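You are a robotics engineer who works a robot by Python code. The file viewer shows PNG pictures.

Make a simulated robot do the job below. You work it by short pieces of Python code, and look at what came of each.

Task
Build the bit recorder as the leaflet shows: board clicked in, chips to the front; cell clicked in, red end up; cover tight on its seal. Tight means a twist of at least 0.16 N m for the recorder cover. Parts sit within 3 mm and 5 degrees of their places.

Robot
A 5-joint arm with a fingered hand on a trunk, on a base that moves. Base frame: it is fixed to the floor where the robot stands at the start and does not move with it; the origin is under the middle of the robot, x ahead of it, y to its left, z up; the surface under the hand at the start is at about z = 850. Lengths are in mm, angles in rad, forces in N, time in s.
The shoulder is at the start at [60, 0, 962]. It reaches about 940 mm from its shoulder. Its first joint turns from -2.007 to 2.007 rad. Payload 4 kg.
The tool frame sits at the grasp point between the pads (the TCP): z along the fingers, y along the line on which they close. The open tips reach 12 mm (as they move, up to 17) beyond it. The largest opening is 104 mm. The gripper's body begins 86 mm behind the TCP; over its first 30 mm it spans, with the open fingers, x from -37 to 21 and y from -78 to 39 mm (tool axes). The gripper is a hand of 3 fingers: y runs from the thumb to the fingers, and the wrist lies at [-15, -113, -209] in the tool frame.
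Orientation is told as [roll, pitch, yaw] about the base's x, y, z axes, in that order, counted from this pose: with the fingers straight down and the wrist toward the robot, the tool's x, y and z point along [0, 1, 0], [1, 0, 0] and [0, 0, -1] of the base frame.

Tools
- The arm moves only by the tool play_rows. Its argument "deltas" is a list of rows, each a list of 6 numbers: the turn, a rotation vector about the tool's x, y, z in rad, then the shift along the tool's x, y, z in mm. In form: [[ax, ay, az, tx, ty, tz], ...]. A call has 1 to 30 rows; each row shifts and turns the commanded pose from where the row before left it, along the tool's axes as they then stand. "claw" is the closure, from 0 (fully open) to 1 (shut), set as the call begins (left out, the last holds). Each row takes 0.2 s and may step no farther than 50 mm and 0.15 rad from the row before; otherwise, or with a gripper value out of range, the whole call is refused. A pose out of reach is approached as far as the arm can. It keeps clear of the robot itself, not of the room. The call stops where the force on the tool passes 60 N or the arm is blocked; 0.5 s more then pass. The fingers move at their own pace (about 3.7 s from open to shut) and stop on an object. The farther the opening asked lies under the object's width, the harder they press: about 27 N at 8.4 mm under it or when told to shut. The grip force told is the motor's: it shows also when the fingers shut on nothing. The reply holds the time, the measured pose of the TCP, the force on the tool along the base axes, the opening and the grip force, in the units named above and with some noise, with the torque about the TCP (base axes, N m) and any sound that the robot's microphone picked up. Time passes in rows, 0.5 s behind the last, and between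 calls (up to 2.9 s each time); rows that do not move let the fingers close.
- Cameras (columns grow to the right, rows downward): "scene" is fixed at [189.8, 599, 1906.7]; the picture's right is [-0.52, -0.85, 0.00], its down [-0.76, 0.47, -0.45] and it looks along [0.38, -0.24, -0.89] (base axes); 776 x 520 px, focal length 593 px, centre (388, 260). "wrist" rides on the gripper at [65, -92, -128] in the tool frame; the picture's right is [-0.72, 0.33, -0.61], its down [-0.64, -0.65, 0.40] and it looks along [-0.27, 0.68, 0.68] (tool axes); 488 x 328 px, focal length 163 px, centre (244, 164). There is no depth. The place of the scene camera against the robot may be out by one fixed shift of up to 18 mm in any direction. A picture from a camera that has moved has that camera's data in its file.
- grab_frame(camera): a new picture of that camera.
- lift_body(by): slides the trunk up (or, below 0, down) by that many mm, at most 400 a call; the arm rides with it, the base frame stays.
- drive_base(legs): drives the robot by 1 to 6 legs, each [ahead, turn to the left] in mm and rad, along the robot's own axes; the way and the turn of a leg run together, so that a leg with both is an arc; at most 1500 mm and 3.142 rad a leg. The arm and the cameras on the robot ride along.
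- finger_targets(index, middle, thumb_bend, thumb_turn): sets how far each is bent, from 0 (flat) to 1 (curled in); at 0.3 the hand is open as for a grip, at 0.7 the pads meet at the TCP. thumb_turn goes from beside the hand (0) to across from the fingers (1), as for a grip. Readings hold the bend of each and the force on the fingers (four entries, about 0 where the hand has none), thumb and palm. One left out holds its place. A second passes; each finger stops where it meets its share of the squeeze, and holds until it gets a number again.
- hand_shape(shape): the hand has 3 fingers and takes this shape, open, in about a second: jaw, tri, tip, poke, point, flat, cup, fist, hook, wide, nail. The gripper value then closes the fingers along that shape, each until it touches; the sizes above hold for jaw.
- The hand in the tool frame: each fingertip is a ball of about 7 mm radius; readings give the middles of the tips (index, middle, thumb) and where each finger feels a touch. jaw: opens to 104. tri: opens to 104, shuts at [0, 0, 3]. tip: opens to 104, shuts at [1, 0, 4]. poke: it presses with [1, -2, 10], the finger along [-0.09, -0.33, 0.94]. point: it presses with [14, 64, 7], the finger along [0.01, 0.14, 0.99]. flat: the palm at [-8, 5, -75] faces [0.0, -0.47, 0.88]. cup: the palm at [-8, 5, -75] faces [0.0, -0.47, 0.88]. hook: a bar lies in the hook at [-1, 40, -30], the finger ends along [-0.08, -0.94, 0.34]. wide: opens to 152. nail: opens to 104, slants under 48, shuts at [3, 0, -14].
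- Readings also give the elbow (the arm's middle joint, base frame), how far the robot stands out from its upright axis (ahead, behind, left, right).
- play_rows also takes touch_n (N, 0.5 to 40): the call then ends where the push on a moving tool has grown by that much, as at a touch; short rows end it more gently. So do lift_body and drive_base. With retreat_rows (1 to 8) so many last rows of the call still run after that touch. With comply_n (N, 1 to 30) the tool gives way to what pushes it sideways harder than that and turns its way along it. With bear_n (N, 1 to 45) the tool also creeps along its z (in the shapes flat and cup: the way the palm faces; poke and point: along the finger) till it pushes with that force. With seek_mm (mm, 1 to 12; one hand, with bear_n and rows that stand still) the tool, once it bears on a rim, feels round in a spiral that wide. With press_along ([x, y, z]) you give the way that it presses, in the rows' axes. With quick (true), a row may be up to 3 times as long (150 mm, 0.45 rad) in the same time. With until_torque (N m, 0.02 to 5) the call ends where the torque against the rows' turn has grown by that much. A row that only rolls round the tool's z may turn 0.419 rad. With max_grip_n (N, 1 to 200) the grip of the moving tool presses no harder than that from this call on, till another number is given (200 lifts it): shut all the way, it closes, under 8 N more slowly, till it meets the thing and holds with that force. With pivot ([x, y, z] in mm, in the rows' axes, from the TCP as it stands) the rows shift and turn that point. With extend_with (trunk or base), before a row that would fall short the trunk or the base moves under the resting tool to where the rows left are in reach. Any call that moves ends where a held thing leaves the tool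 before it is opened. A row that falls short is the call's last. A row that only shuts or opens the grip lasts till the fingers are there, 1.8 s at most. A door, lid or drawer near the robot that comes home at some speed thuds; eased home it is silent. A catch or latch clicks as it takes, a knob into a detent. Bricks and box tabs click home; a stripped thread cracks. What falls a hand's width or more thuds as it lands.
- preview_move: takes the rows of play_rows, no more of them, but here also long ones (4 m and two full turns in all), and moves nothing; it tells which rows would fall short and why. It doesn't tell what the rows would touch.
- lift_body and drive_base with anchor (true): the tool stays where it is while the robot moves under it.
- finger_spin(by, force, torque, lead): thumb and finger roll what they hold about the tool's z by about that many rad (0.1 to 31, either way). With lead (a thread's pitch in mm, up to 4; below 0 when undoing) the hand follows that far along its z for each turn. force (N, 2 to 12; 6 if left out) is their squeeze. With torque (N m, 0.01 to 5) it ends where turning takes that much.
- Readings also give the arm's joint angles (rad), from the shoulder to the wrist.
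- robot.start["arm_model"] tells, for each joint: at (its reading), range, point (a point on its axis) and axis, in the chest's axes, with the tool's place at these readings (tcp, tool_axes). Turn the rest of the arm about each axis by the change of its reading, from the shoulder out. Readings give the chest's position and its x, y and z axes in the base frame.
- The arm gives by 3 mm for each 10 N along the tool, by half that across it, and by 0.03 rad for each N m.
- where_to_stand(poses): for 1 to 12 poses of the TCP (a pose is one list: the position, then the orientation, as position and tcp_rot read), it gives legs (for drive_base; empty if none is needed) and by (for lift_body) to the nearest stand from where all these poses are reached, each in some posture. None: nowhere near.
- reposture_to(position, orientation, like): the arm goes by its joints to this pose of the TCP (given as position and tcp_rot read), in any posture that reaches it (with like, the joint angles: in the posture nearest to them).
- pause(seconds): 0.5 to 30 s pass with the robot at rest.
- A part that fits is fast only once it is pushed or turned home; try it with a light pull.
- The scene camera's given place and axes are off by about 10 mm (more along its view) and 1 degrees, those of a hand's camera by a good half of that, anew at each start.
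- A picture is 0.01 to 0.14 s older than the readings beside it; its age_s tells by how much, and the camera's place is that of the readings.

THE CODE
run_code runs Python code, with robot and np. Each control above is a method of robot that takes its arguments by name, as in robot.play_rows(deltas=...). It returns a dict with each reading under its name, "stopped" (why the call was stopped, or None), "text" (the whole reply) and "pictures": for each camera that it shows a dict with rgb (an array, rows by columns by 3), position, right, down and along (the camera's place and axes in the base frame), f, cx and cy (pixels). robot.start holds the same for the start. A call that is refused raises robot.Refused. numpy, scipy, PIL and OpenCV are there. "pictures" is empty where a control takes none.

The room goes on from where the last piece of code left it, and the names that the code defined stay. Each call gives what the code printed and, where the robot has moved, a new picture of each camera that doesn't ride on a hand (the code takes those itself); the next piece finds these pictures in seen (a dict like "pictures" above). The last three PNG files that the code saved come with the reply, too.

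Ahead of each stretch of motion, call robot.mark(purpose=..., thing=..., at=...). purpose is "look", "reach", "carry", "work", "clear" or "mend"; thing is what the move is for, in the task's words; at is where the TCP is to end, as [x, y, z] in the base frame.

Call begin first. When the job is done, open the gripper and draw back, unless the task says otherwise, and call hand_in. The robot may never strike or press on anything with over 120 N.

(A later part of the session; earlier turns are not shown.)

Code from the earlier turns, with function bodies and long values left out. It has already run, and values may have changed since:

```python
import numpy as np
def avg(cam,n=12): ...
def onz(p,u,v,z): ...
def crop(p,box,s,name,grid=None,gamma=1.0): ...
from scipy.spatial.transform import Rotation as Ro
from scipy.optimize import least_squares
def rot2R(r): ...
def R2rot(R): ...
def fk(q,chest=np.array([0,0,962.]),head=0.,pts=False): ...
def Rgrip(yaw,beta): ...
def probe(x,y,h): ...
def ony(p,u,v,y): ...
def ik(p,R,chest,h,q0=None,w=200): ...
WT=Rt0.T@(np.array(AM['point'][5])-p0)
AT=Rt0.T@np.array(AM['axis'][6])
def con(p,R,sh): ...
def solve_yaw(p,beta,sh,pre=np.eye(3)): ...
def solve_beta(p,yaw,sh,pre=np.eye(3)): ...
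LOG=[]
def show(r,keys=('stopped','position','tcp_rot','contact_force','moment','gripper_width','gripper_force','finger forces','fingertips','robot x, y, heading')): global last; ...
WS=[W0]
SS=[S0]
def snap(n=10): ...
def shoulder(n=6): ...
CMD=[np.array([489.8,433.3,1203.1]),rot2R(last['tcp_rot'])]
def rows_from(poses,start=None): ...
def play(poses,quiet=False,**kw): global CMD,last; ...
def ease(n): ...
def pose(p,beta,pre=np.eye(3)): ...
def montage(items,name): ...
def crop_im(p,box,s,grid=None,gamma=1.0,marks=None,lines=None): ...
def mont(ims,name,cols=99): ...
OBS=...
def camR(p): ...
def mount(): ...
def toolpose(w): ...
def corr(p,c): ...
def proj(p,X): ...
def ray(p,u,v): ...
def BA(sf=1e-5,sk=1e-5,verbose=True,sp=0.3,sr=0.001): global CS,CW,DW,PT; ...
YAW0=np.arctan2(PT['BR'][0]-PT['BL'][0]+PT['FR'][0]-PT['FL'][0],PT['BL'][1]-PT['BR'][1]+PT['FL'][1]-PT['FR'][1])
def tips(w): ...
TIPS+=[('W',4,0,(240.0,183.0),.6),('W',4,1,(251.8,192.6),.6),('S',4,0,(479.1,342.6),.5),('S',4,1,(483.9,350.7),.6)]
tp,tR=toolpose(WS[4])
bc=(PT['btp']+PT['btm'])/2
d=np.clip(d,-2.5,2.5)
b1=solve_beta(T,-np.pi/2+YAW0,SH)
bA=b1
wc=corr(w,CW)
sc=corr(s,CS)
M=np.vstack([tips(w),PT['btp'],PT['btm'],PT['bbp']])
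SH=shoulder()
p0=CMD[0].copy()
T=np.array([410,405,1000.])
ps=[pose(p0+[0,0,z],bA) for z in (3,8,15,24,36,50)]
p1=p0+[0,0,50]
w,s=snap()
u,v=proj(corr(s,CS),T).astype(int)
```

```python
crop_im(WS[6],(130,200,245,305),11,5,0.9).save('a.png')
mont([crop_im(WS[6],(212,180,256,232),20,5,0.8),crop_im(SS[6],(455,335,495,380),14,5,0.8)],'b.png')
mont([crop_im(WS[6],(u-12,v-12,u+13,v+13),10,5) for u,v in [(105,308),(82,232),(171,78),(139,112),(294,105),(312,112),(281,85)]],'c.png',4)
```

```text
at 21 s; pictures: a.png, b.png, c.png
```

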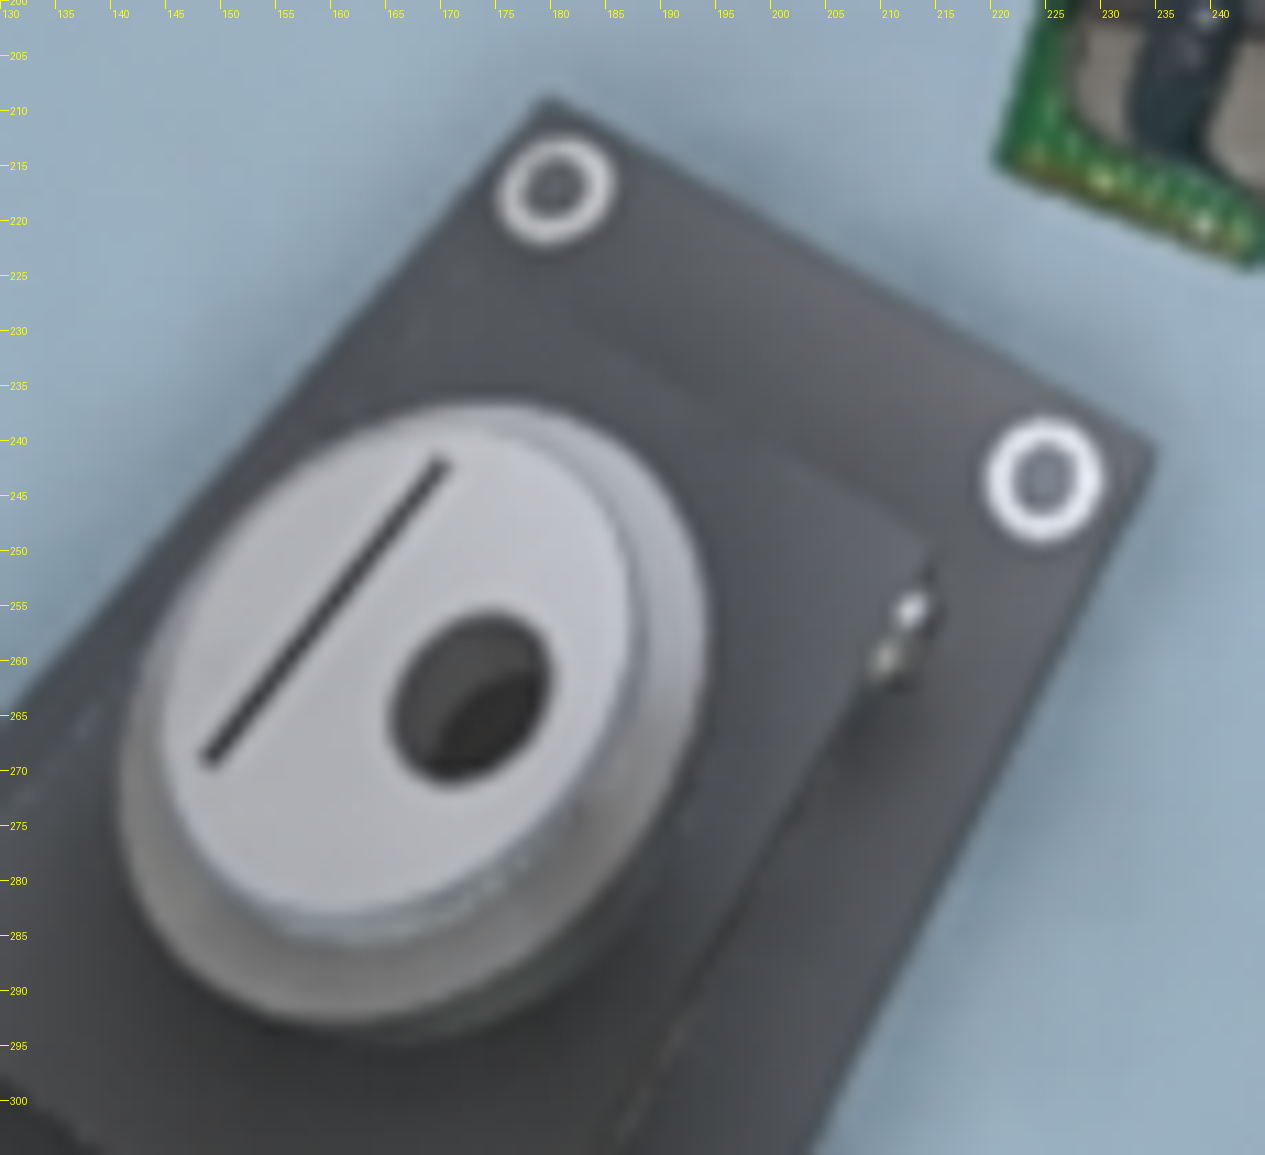

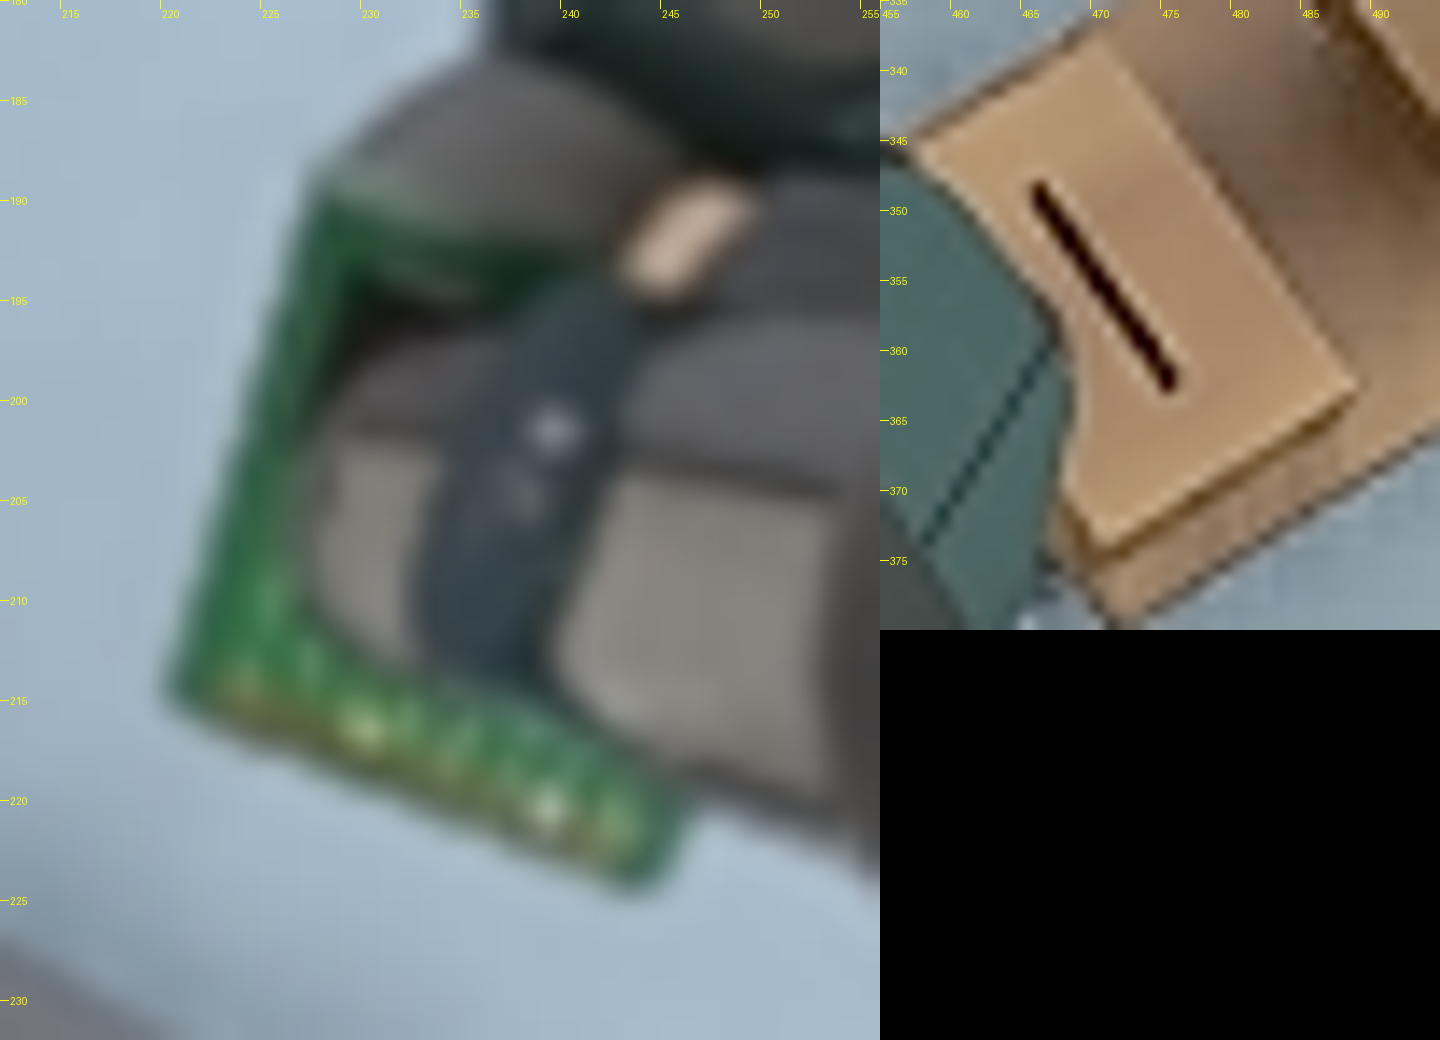

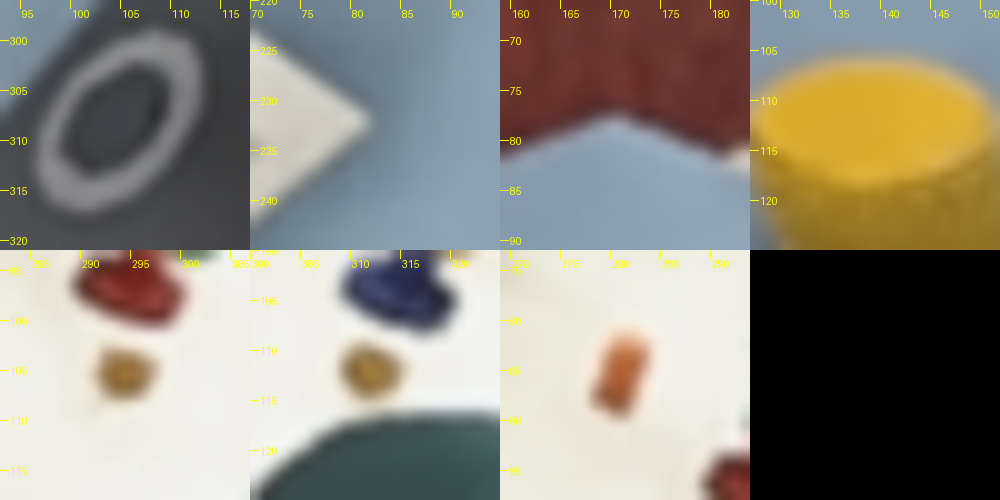

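```python
OBS[6]=dict(BR=(180.5,217.2),FR=(224.9,243.6),hole=(172.8,263.4),slotR=(170.4,241.5),slotL=(148.6,269.8),pcBR=(179.9,208.2),BL=(104.9,308.0),leafB=(82.5,232.1),tabB=(170.5,77.3),cover=(139.3,112.0),y1=(294.5,105.3),y2=(312.1,112.1),org=(281.3,85.3))
OBS[5]=dict(cell=(261.7,148.7),bb1=(203.6,217.6),bb2=(256.7,240.3),tr1=(197.7,223.2),tr2=(258.5,250.0))
OBS['S']['bbp']=(466.0,348.3)
MT,MR=mount();BA()
def camtool():
    w=dict(WS[0]); w.update(position=MT,right=MR[:,0],down=MR[:,1],along=MR[:,2]); return corr(w,CW)
CT=camtool()
# board frame: x = normal (thumb->fingers), y = left, z = up ; origin top centre
RB0=Rgrip(0,bA).T
def bpts(x,W,t=1.6):
    R=RB0@Ro.from_rotvec(x[3:6]).as_matrix(); o=RB0@x[:3]; H=x[6]
    return o+np.array([[-t/2,W/2,0],[-t/2,W/2,-H],[-t/2,-W/2,-H],[-t/2,-W/2,0],[0,0,-H]])@R.T,R,o
ft=np.array([[7.4,6.2,4.4],[-10.5,6.5,3.0],[1.3,-7.4,2.8]])
for W in (29.3,30):
  for Hp in (None,44,46,48,50):
    def f(x):
        P,R,o=bpts(x,W); e=(proj(CT,P[:3])-np.array([(227.2,189.4),(219.8,215.3),(244.4,225.4)]))/np.array([[.2,.5],[.15,.15],[.2,.2]])
        d=(ft-o)@R[:,0]
        return np.r_[e.ravel(),(d[0]-d[1])/0.5,((d[0]+d[1])/2+d[2]+0.7)/1.,x[3]/0.03,x[5]/0.03,(x[6]-(Hp or 46))/(0.01 if Hp else 10)]
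    s=least_squares(f,[0,0,5,0,0,0,46]); print(W,Hp,s.x[:3],np.degrees(s.x[3:6]),s.x[6],round(s.cost,2),RB0.T@bpts(s.x,W)[0][4])
```

```text
cost 32.699158685877634 167
CS [-1.62   6.319 10.319  0.016 -0.002 -0.007 -0.     0.   ] [2.989 2.934 1.484 0.003 0.003 0.001 0.    0.   ]
CW [-0.424  0.214 17.004  0.001  0.008 -0.007  0.    -0.   ] [0.456 0.432 1.268 0.002 0.002 0.002 0.    0.   ]
[('S', 'bbp', [-0.1, 0.9]), ('S', 'cover', [-0.7, 0.4]), ('W0', 'tip0', [1.1, -0.3]), ('W0', 'tip1', [-1.0, -0.8]), ('W2', 'tip1', [-0.3, 1.0]), ('S0', 'tip0', [0.6, 0.2]), ('S0', 'tip2', [-0.1, -0.7]), ('S0', 'tip1', [-0.9, 0.6]), ('S2', 'tip2', [0.4, 1.0]), ('S3', 'tip2', [-0.6, 0.9]), ('S4', 'tip0', [0.7, -0.3])]
BL [494.8 526.6 861.2] [0.6 0.7 1.4]
BR [496.2 402.5 861.2] [0.5 0.7 1.4]
FL [411.  525.8 861.2] [0.6 0.7 1.4]
FR [412.1 401.8 861.2] [0.4 0.7 1.4]
bb1 [433.  312.8 868.9] [0.5 1.  2.1]
bb2 [377.  312.2 868.9] [0.5 1.  2.1]
bbp [420.  294.3 868.9] [0.5 1.1 2.1]
btm [390.8 294.3 904.4] [0.4 1.1 1.9]
btp [420.  295.4 904.4] [0.5 1.1 2. ]
cb1 [425.  243.5 870.4] [0.6 1.3 2. ]
cb2 [386.2 243.3 870.4] [0.5 1.3 2. ]
cell [406.  223.8 904.2] [0.5 1.3 1.7]
cover [741.4 255.5 887.4] [1.1 1.  1.7]
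hole [445.5 464.4 922.3] [0.5 0.7 1.8]
leafB [601.7 486.5 850.8] [1.4 0.8 2.6]
leafT [ 756.   488.3 1109.2] [3.3 1.1 3.4]
org [ 551.7 -395.6  837.4] [1.7 4.  3. ]
pcBR [509.1 389.6 857.6] [0.8 0.7 1.8]
slotL [462.3 479.8 922.3] [0.6 0.7 1.8]
slotR [462.9 449.  922.3] [0.6 0.8 1.8]
tabB [908.4 -21.3 848.9] [1.7 1.7 1.9]
tabF [259.3 -26.9 848.9] [1.  1.8 1.9]
tr1 [439.9 313.4 848.9] [0.6 1.  1.9]
tr2 [370.1 312.6 848.9] [0.6 1.  1.9]
trfar [441.9 113.5 853.3] [1.1 2.4 3.6]
y1 [ 440.9 -249.4  828.5] [1.3 3.1 2.7]
y2 [ 360.2 -248.3  829.8] [1.2 3.  2.7]
29.3 None [ 0.325 -0.403  8.331] [2.684 1.838 1.871] 50.64271309785675 2.07 [ -1.337   1.941 -42.23 ]
29.3 44 [ 1.433 -0.201  5.69 ] [2.523 6.08  1.997] 44.000182792093426 7.81 [ -3.259   1.651 -38.02 ]
29.3 46 [ 1.122 -0.252  6.484] [2.564 4.683 1.949] 46.000121600169 4.78 [ -2.667   1.74  -39.317]
29.3 48 [ 0.791 -0.312  7.278] [2.613 3.395 1.91 ] 48.000067407958504 2.9 [ -2.087   1.827 -40.588]
29.3 50 [ 0.441 -0.38   8.075] [2.666 2.202 1.879] 50.000019081842545 2.04 [ -1.517   1.914 -41.834]
30 None [-0.048 -0.847  8.848] [ 3.076 -0.494  1.874] 54.90616655064555 3.12 [  0.377   2.107 -45.977]
30 44 [ 1.726 -0.522  4.583] [2.918 5.775 2.105] 44.0002962908674 17.86 [ -2.74    1.632 -39.137]
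30 46 [ 1.443 -0.564  5.359] [2.931 4.424 2.041] 46.00023004426972 12.61 [ -2.145   1.722 -40.444]
30 48 [ 1.138 -0.615  6.136] [2.954 3.175 1.989] 48.000171021344634 8.61 [ -1.561   1.811 -41.727]
30 50 [ 0.815 -0.674  6.916] [2.984 2.017 1.948] 50.00011811146092 5.73 [ -0.988   1.898 -42.985]
at 21 s; pictures: none, as the robot has not moved
```

```python
from scipy.ndimage import map_coordinates
def samp(p,uv,wv):
    a=p['rgb']@np.array(wv,float); uv=np.array(uv); return map_coordinates(a,[uv[...,1]-.5,uv[...,0]-.5],order=3)
def edge(p,a,b,wv=(0,0,1),n=12,half=2.0):
    a=np.array(a,float);b=np.array(b,float);d=(b-a)/np.linalg.norm(b-a);nn=np.array([-d[1],d[0]]); ts=np.linspace(-half,half,41); out=[]
    for s in np.linspace(0,1,n):
        c=a+(b-a)*s; v=samp(p,c+ts[:,None]*nn,wv); g=np.gradient(v); g*=np.sign(v[-1]-v[0]); g=np.clip(g-0.5*g.max(),0,None); out.append(c+nn*(g@ts)/g.sum())
    return np.array(out)
def board_edges(w):
    return edge(w,(226.4,192),(220.4,213),n=20),edge(w,(222,216.3),(242,224.3),n=20),edge(w,(245.5,223.3),(246.3,221.8),n=3)
def ldist(P,a,b):
    d=(b-a)/np.linalg.norm(b-a); return (P-a)@np.array([-d[1],d[0]])
def fitboard(w,W=29.5,Hp=50,sH=1.0,extra=None,TL=(227.2,189.4)):
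    E=board_edges(w)
    def f(x):
        P,R,o=bpts(x,W); uv=proj(CT,P); d=(ft-o)@R[:,0]
        return np.r_[ldist(E[0],uv[0],uv[1])/.3,ldist(E[1],uv[1],uv[2])/.3,ldist(E[2],uv[2],uv[3])/.4,(uv[0,1]-TL[1])/.6,(d[0]-d[1])/0.5,((d[0]+d[1])/2+d[2]+0.7)/1.,(x[6]-Hp)/sH,extra(x) if extra else []]
    s=least_squares(f,[0,0,5,0,0,0,48]); sd=np.sqrt(np.diag(np.linalg.inv(s.jac.T@s.jac)))
    print(s.x[:3],np.degrees(s.x[3:6]),s.x[6].round(1),'cost',round(s.cost,2),'bottom',RB0.T@bpts(s.x,W)[0][4],'sd',np.degrees(sd[3:6])); return s.x
XB=fitboard(WS[6])
# check of the method on the undisturbed board
wc=corr(WS[4],CW+np.r_[DW[4],0,0])
print(np.array([ony(wc,*p,295.5) for p in edge(WS[4],(223.8,194),(221.9,206),wv=(1,0,0),n=6)]))
print(np.array([ony(wc,*p,294) for p in edge(WS[4],(254.8,204.5),(254.1,207),wv=(1,-.5,0),n=3)]))
def toolR_for(XB): return Ro.from_euler('z',YAW0).as_matrix()@bpts(XB,29.5)[1].T
SLOT=(PT['slotL']+PT['slotR'])/2
Rt=toolR_for(XB); Tt=SLOT-Rt@bpts(XB,29.5)[0][4]; a=Rt@AT; wv=Tt+Rt@WT
print(R2rot(Rt),Tt,np.degrees(np.arctan2(a[1],a[0])))
for sx in (-10,10,30): print(sx,wv[1]-(wv[0]-sx)*a[1]/a[0])
```

```text
[ 0.64  -0.723  7.653] [2.904 1.721 2.715] 50.6 cost 3.24 bottom [ -0.939   1.803 -42.857] sd [0.294 0.79  0.6  ]
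[[420.198 295.5   899.989]
 [420.04  295.5   895.902]
 [419.815 295.5   891.678]
 [420.036 295.5   887.067]
 [419.811 295.5   882.475]
 [419.757 295.5   877.596]]
[[390.26  294.    901.653]
 [390.16  294.    899.483]
 [389.865 294.    897.313]]
[ 0.477 -0.031 -0.036] [462.22  464.749 965.223] 28.37690099853151
-10 170.85671515692894
10 181.66025674011115
30 192.46379832329333
at 21 s; pictures: none, as the robot has not moved
```

```python
def simlegs(X,legs):
    x,y,h=X
    for a,t in legs:
        if abs(t)<1e-6: x+=a*np.cos(h); y+=a*np.sin(h)
        else: x+=a/t*(np.sin(h+t)-np.sin(h)); y-=a/t*(np.cos(h+t)-np.cos(h))
        h+=t
    return np.array([x,y,h])
def basepose():
    l=LOG[-1]; return np.array([l['chest position'][0],l['chest position'][1],np.arctan2(l['chest axes'][0][1],l['chest axes'][0][0])])
az=np.radians(29.0); hB=az+0.162; sx=2; sy=175.0
goal=np.array([sx-60*np.cos(hB),sy-60*np.sin(hB),hB]); X=basepose()
mk=lambda v:[[-25,v[0]],[v[1],0],[40,v[2]]]
s=least_squares(lambda v:(simlegs(X,mk(v))-goal)*[1,1,300],[-0.87,700,2.2]); legs=[[float(a),float(b)] for a,b in mk(s.x)]
print(goal,legs,[simlegs(X,legs[:i]) for i in (1,2,3)])
robot.mark(purpose='carry',thing='board',at=[504,490,1000])
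r=robot.drive_base(legs=legs); show(r)
w,s=snap(); print(toolpose(w))
crop_im(w,(0,0,488,328),3,20).save('a.png')
mont([crop_im(WS[i],(210,170,270,230),12,5,0.8) for i in (6,7)],'b.png')
u,v=proj(corr(s,CS),toolpose(w)[0]).astype(int)
crop_im(s,(u-25,v-25,u+25,v+25),20,5,0.6).save('c.png')
```

```text
[-45.098 137.828   0.668] [[-25.0, -0.8980910401134489], [732.2955869964799, 0.0], [40.0, 2.2681704857464227]] [array([-52.251, 884.17 ,  -1.6  ]), array([-73.652, 152.187,  -1.6  ]), array([-45.098, 137.828,   0.668])]
time_s: 33.1
position: [492.5, 499.7, 1000.6]
tcp_rot: [0.527, 0.0, -0.059]
contact_force: [0.0, 0.0, -0.5]
moment: [-0.01, 0.01, -0.02]
gripper_width: 0.4
gripper_force: 26.8
shape: jaw
bend: [0.7, 0.71, 0.7, 1.0]
finger forces: [17.9, 8.7, 0.0, 0.0, 26.8, 0.0]
fingertips: [[5.1, 5.4, 3.3], [-12.8, 5.7, 2.9], [-1.1, -6.4, 3.5]]
touch: [[5.4, 2.2, 3.7], [-12.5, 1.4, 2.7], [-1.5, -3.2, 2.9]]
joint angles: [0.162, 0.147, 0.0, 1.868, 0.0, 0.319, 0.766]
elbow: [81.9, 218.9, 1292.4]
trunk travel left (down, up): [-475.0, 515.0]
robot x, y, heading: [-38.9, 140.4, 0.688]
stands out: [664.0, 286.0, 326.0, 326.0]
chest position: [-38.6, 138.5, 963.2]
chest axes: [[0.7718, 0.6358, 0.0003], [-0.6358, 0.7718, -0.0001], [-0.0002, -0.0001, 1.0]]
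snap 7
(array([ 491.181,  500.369, 1000.502]), array([[ 0.053,  0.998,  0.029],
       [ 0.864, -0.061,  0.5  ],
       [ 0.501, -0.001, -0.865]]))
at 33 s; pictures: scene, a.png, b.png, c.png
```

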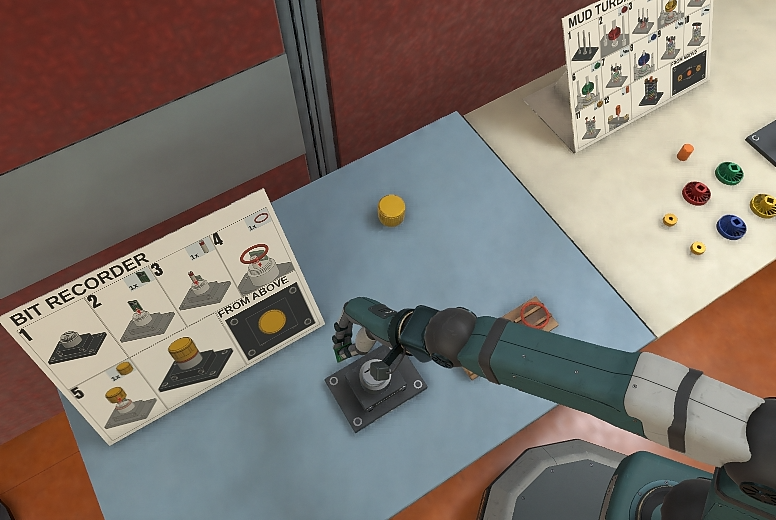

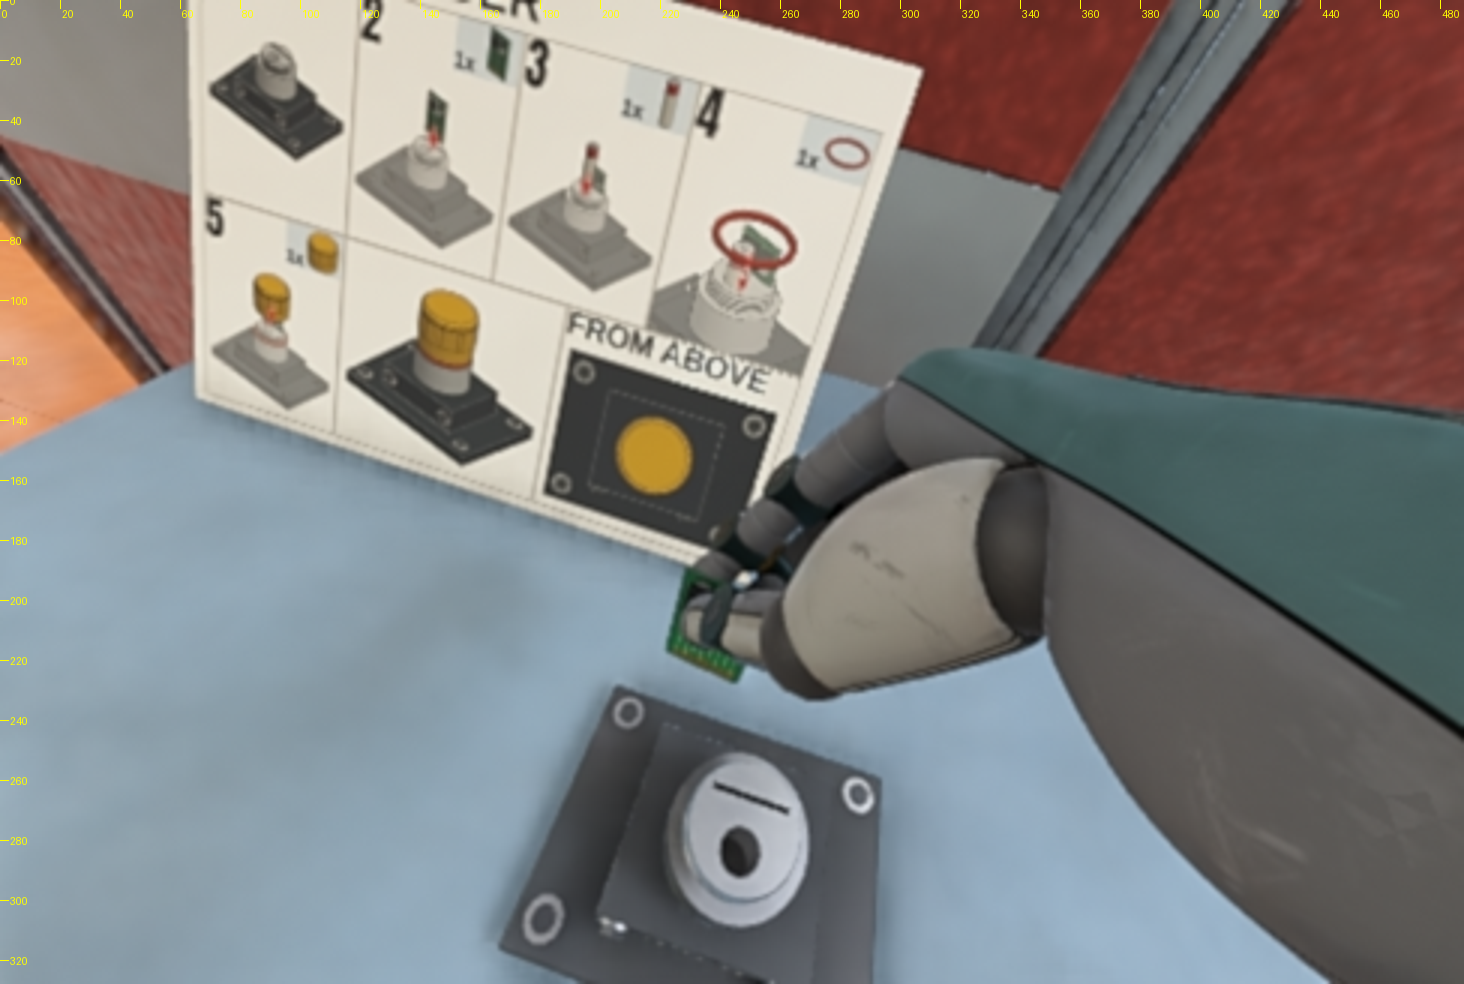

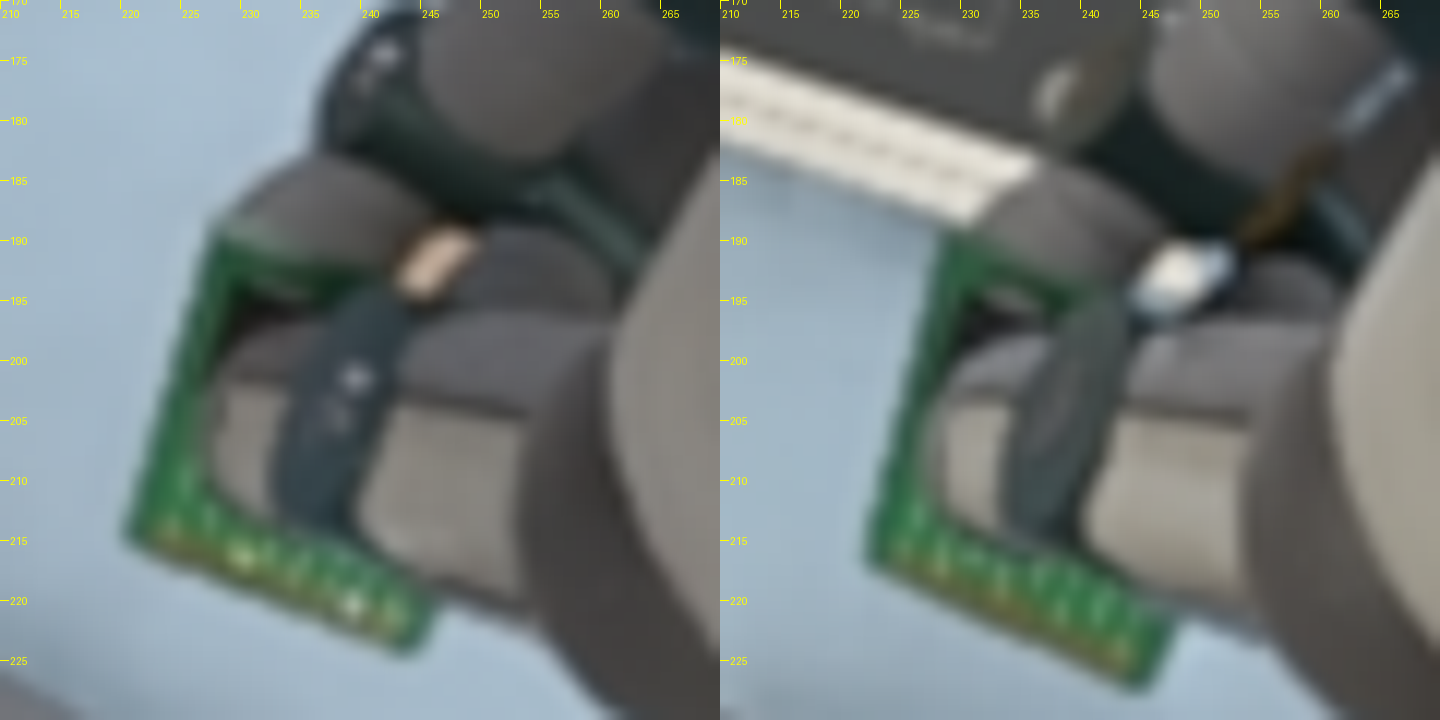

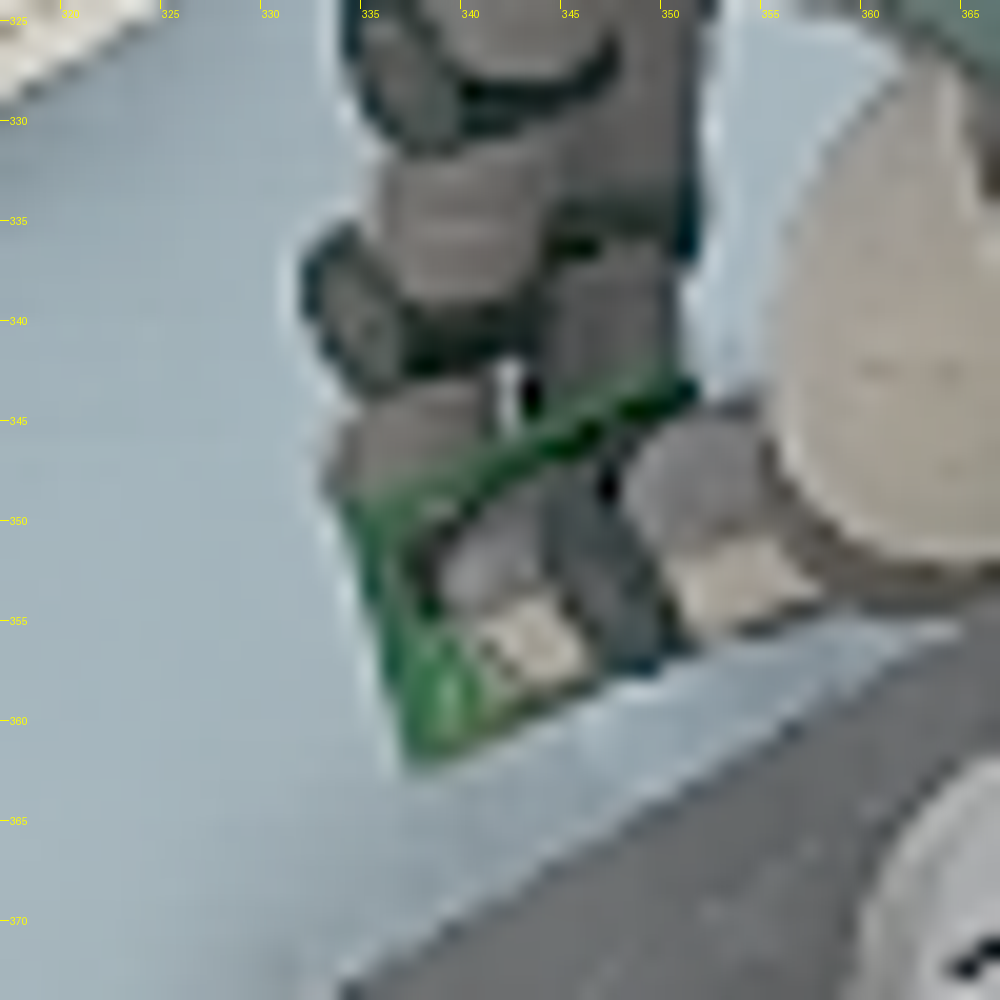

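```python
crop_im(WS[7],(165,222,300,322),10,5,0.9).save('a.png')
mont([crop_im(WS[7],(212,180,256,232),20,5,0.8),crop_im(WS[7],(296,10,321,35),10,5,0.8)],'b.png')
crop_im(WS[7],(110,0,300,130),7,10).save('c.png')
```

```text
at 33 s; pictures: a.png, b.png, c.png
```

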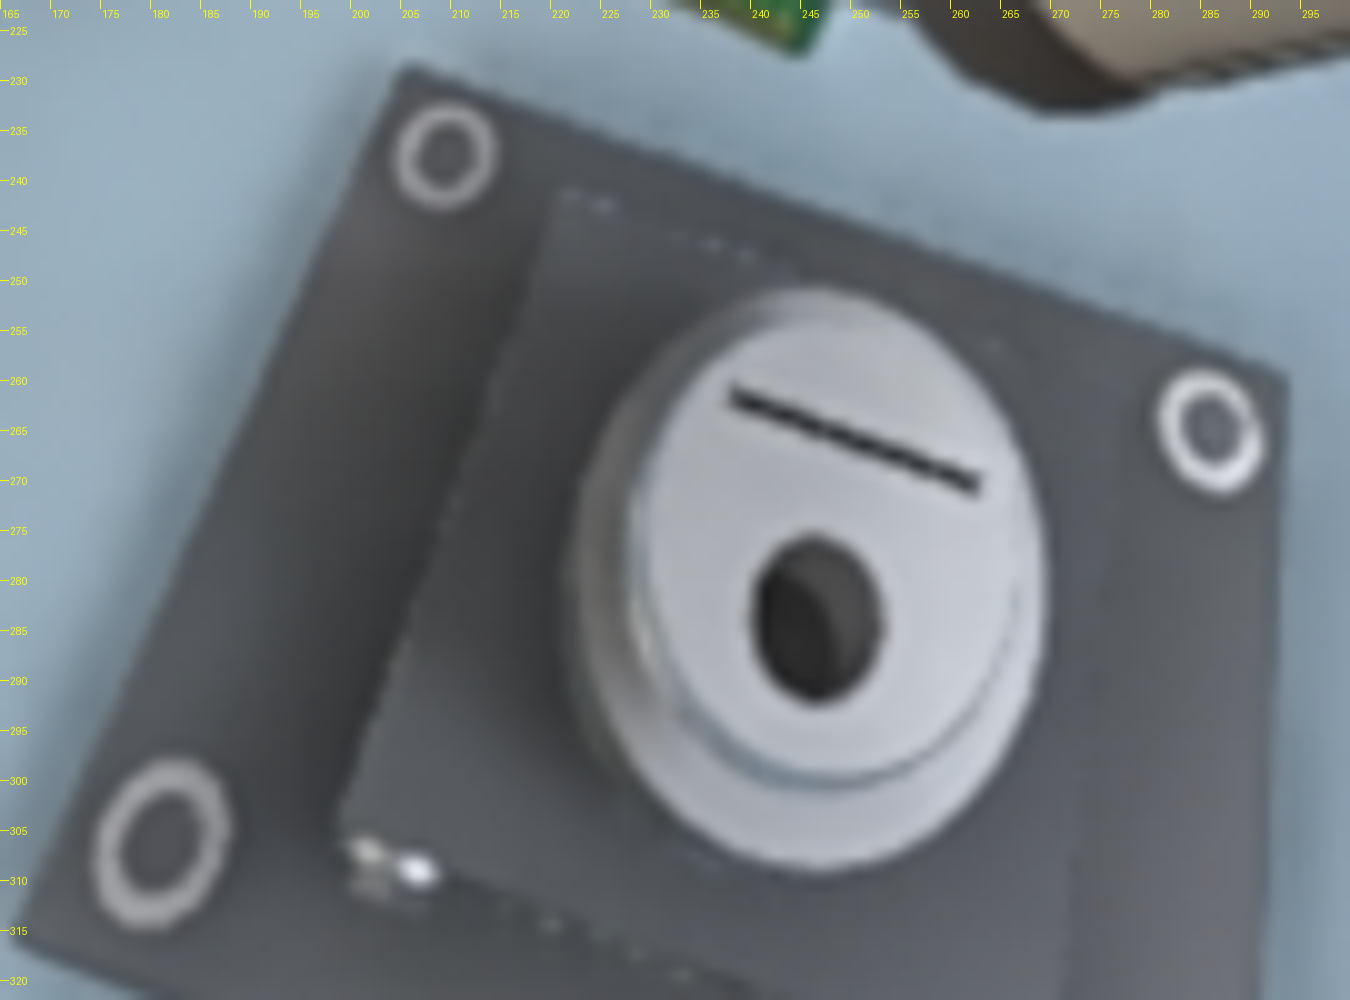

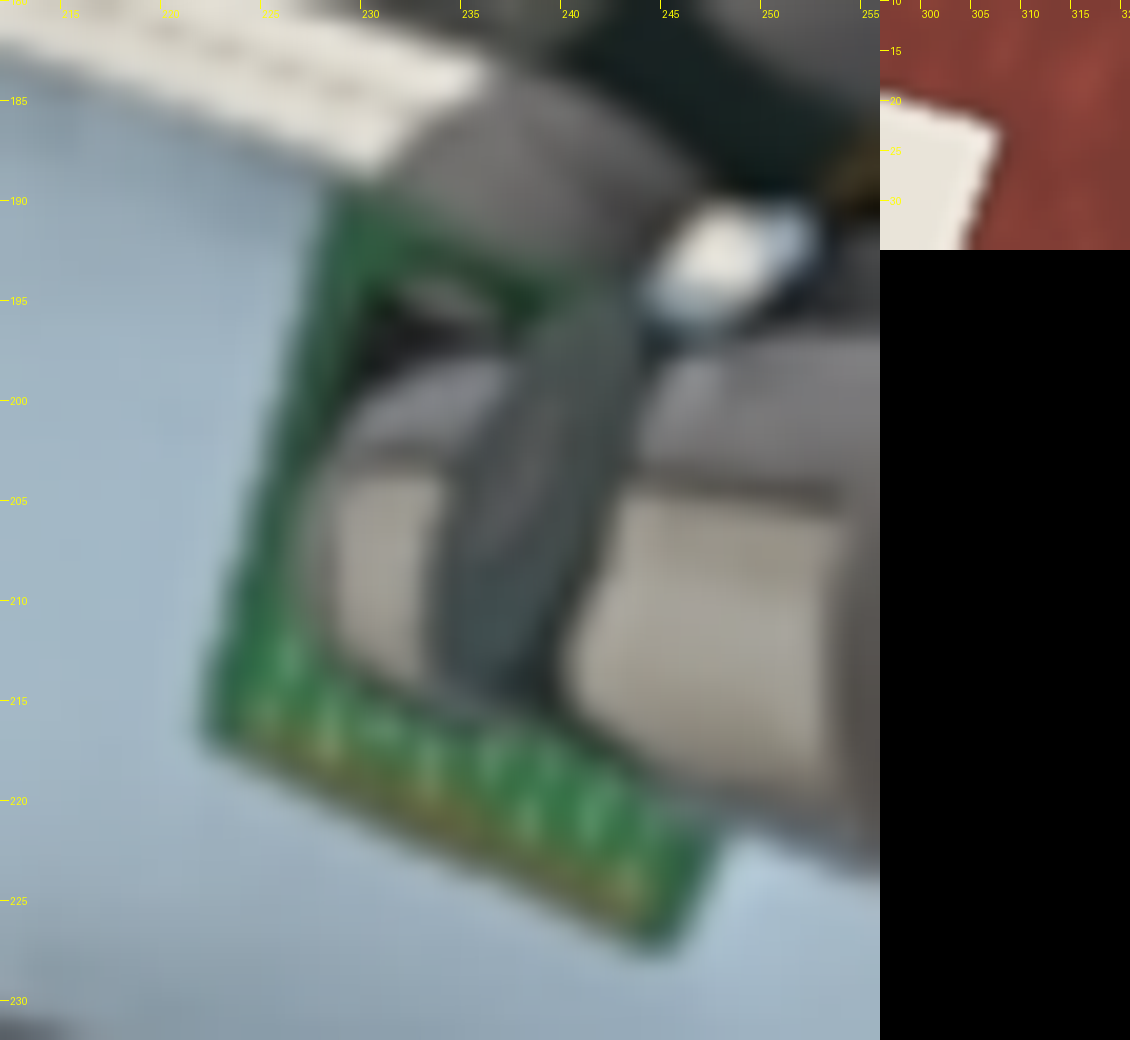

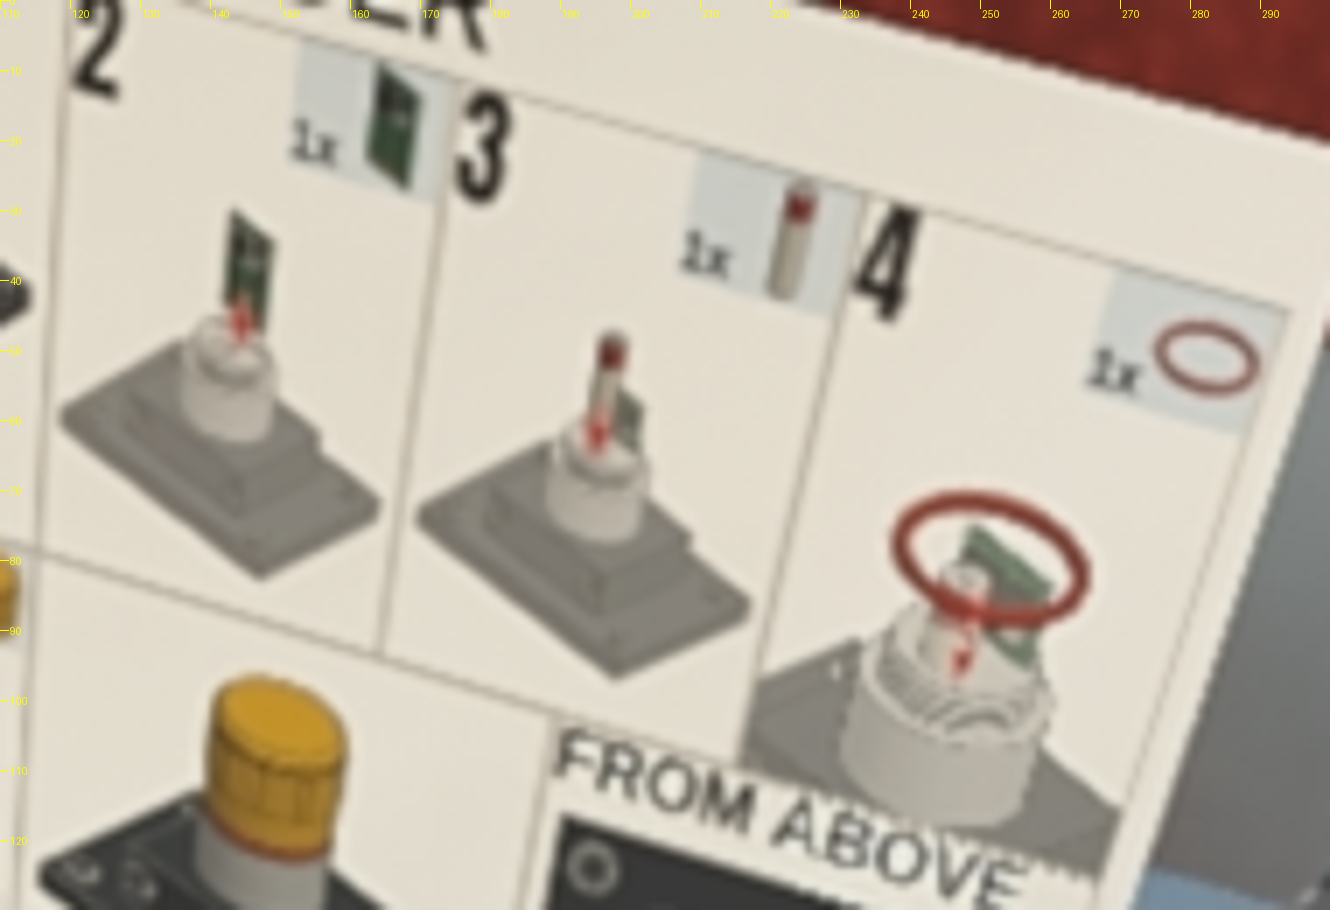

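```python
OBS[7]=dict(BL=(209.6,237.6),BR=(286.1,265.1),FL=(181.1,306.4),hole=(246.7,284.0),slotL=(237.8,261.3),slotR=(263.2,270.6),pcBR=(293.9,259.2),leafT=(308.3,22.5))
MT,MR=mount();BA(verbose=False);CT=camtool()
for n in ('BL','BR','FL','FR','cell','slotL','slotR','hole','cover'): print(n,PT[n])
print(DW[7])
YAW0=np.arctan2(PT['BR'][0]-PT['BL'][0]+PT['FR'][0]-PT['FL'][0],PT['BL'][1]-PT['BR'][1]+PT['FL'][1]-PT['FR'][1]); print(YAW0)
SLOT=(PT['slotL']+PT['slotR'])/2
def board_edges(w):
    return edge(w,(227.3,193.5),(222.3,215),n=20),edge(w,(224,218.3),(243,227.2),n=20),edge(w,(246.4,226.3),(247.7,223.2),n=4)
ft=np.array([[6.0,5.5,3.8],[-12,5.5,3.0],[0,-7.5,3.2]])
def scene_extra(k,obs):
    tp,tR=toolpose(WS[k]); sc=corr(SS[k],CS)
    def ex(x):
        P=bpts(x,29.5)[0]; e=proj(sc,tp+P[[0,1,3]]@tR.T)-np.array(obs); m=e.mean(0)
        return np.r_[((e-m)/.3).ravel(),m/.6]
    return ex
ex=scene_extra(7,[(334.3,350.1),(337.5,362.9),(352.0,343.4)])
for sH in (0.7,5):
    XB_=fitboard(WS[7],sH=sH,extra=ex,TL=(228.2,190)); print(ex(XB_))
    if sH<1: XB=XB_
SH=shoulder(); print(SH)
def bestpose(XB,bottom,wts=(1,1,1)):
    P,Rb,o=bpts(XB,29.5)
    def mkp(v):
        R=Ro.from_rotvec(v).as_matrix()@toolR_for(XB); return bottom-R@P[4],R
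    s=least_squares(lambda v:np.r_[v*np.array(wts),1000*con(*mkp(v),SH)],np.zeros(3))
    return mkp(s.x),s.x
(pp,RR),v=bestpose(XB,SLOT); print(pp,R2rot(RR),np.degrees(v))
```

```text
cost 38.93490650959237 183
CS [-0.264  6.478  8.989  0.016 -0.003 -0.008 -0.    -0.   ] [2.972 2.835 1.195 0.003 0.003 0.001 0.    0.   ]
CW [ 0.229  0.089 15.89   0.001  0.006 -0.008  0.    -0.   ] [0.409 0.412 0.698 0.002 0.002 0.001 0.    0.   ]
BL [494.002 527.388 862.369]
BR [495.464 403.304 862.398]
FL [410.01  526.553 862.388]
FR [411.397 402.482 862.389]
cell [405.558 224.373 905.149]
slotL [461.717 480.454 923.138]
slotR [462.193 449.778 923.138]
hole [444.749 464.989 923.163]
cover [740.938 256.583 888.234]
[ 0.319  0.053  0.174 -0.     0.    -0.001]
0.011482167381663098
[ 0.519 -1.9    6.703] [ 1.122  3.691 -1.541] 50.4 cost 10.29 bottom [ -2.715  -0.869 -43.629] sd [0.285 0.561 0.544]
[ 1.093  2.017 -0.427 -0.467 -0.666 -1.55   0.299  0.523]
[ 0.181 -1.941  7.867] [ 1.224  2.267 -1.447] 53.3 cost 8.82 bottom [ -1.914  -0.775 -45.429] sd [0.278 0.976 0.539]
[ 1.344  2.02  -0.957 -0.391 -0.386 -1.629  0.279  0.419]
[  7.708 176.648 963.218]
[461.096 468.317 966.734] [ 0.473 -0.082  0.004] [-1.87  -1.045 -2.128]
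at 33 s; pictures: none, as the robot has not moved
```

```python
def project(p,R):
    # smallest turn that makes the pose reachable for the five joints
    s=least_squares(lambda v:np.r_[v,1000*con(p,Ro.from_rotvec(v).as_matrix()@R,SH)],np.zeros(3))
    return np.array(p,float),Ro.from_rotvec(s.x).as_matrix()@R
def line(goal,n,start=None,ss=None):
    p0,Ra=start if start is not None else CMD; p1,Rb=goal; rv=Ro.from_matrix(Rb@Ra.T).as_rotvec()
    return [project(p0+(p1-p0)*s,Ro.from_rotvec(rv*s).as_matrix()@Ra) for s in (ease(n) if ss is None else ss)]
tp,tR=toolpose(WS[7])
CMD=[(tp+np.array(last['position']))/2,Ro.from_matrix([tR,rot2R(last['tcp_rot'])]).mean().as_matrix()]
G,v=bestpose(XB,SLOT+[0,0,8],(0.5,1,1.3)); print(G[0],R2rot(G[1]),np.degrees(v))
robot.mark(purpose='carry',thing='board',at=G[0].tolist())
play(line(G,5))
w,s=snap(); print(toolpose(w))
tp,tR=toolpose(w); B=tp+bpts(XB,29.5)[0]@tR.T; M=np.vstack([B[:4],PT['slotL'],PT['slotR'],PT['hole'],PT['BL'],PT['BR'],PT['FL'],PT['FR']])
crop_im(w,(150,160,310,328),7,10,0.9,proj(corr(w,CW),M)).save('a.png')
crop_im(w,(208,180,262,245),18,5,0.8,proj(corr(w,CW),M)).save('b.png')
u,v=proj(corr(s,CS),tp).astype(int)
crop_im(s,(u-25,v-20,u+25,v+30),20,5,0.6,proj(corr(s,CS),M)).save('c.png')
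```

```text
[461.448 469.801 974.605] [ 0.439 -0.071  0.033] [-3.843 -0.51  -0.622]
time_s: 34.5 | position: [461.1, 469.8, 974.1] | tcp_rot: [0.438, -0.068, 0.032] | contact_force: [0.2, 0.5, -0.1] | moment: [0.03, -0.02, 0.02] | gripper_width: 0.4 | gripper_force: 27.1 | bend: [0.7, 0.71, 0.7, 1.0] | finger forces: [18.0, 9.0, 0.0, 0.0, 26.8, 0.0] | fingertips: [[5.1, 5.4, 3.3], [-12.8, 5.7, 2.9], [-1.1, -6.4, 3.5]] | touch: [[4.5, 2.6, 3.9], [-12.6, 0.7, 3.2], [-1.4, -3.3, 2.7]] | joint angles: [0.176, 0.061, 0.0, 2.047, 0.0, 0.211, 0.616] | joints allow a turn about the tool's z of: [0.0, 0.0] | chest position: [-38.5, 138.6, 963.2]
  err [-0.348 -0.001 -0.505] [-0.001  0.003 -0.001]
snap 8
(array([461.088, 470.536, 972.848]), array([[-0.056,  0.997,  0.048],
       [ 0.904,  0.03 ,  0.426],
       [ 0.424,  0.068, -0.903]]))
at 35 s; pictures: scene, a.png, b.png, c.png
```

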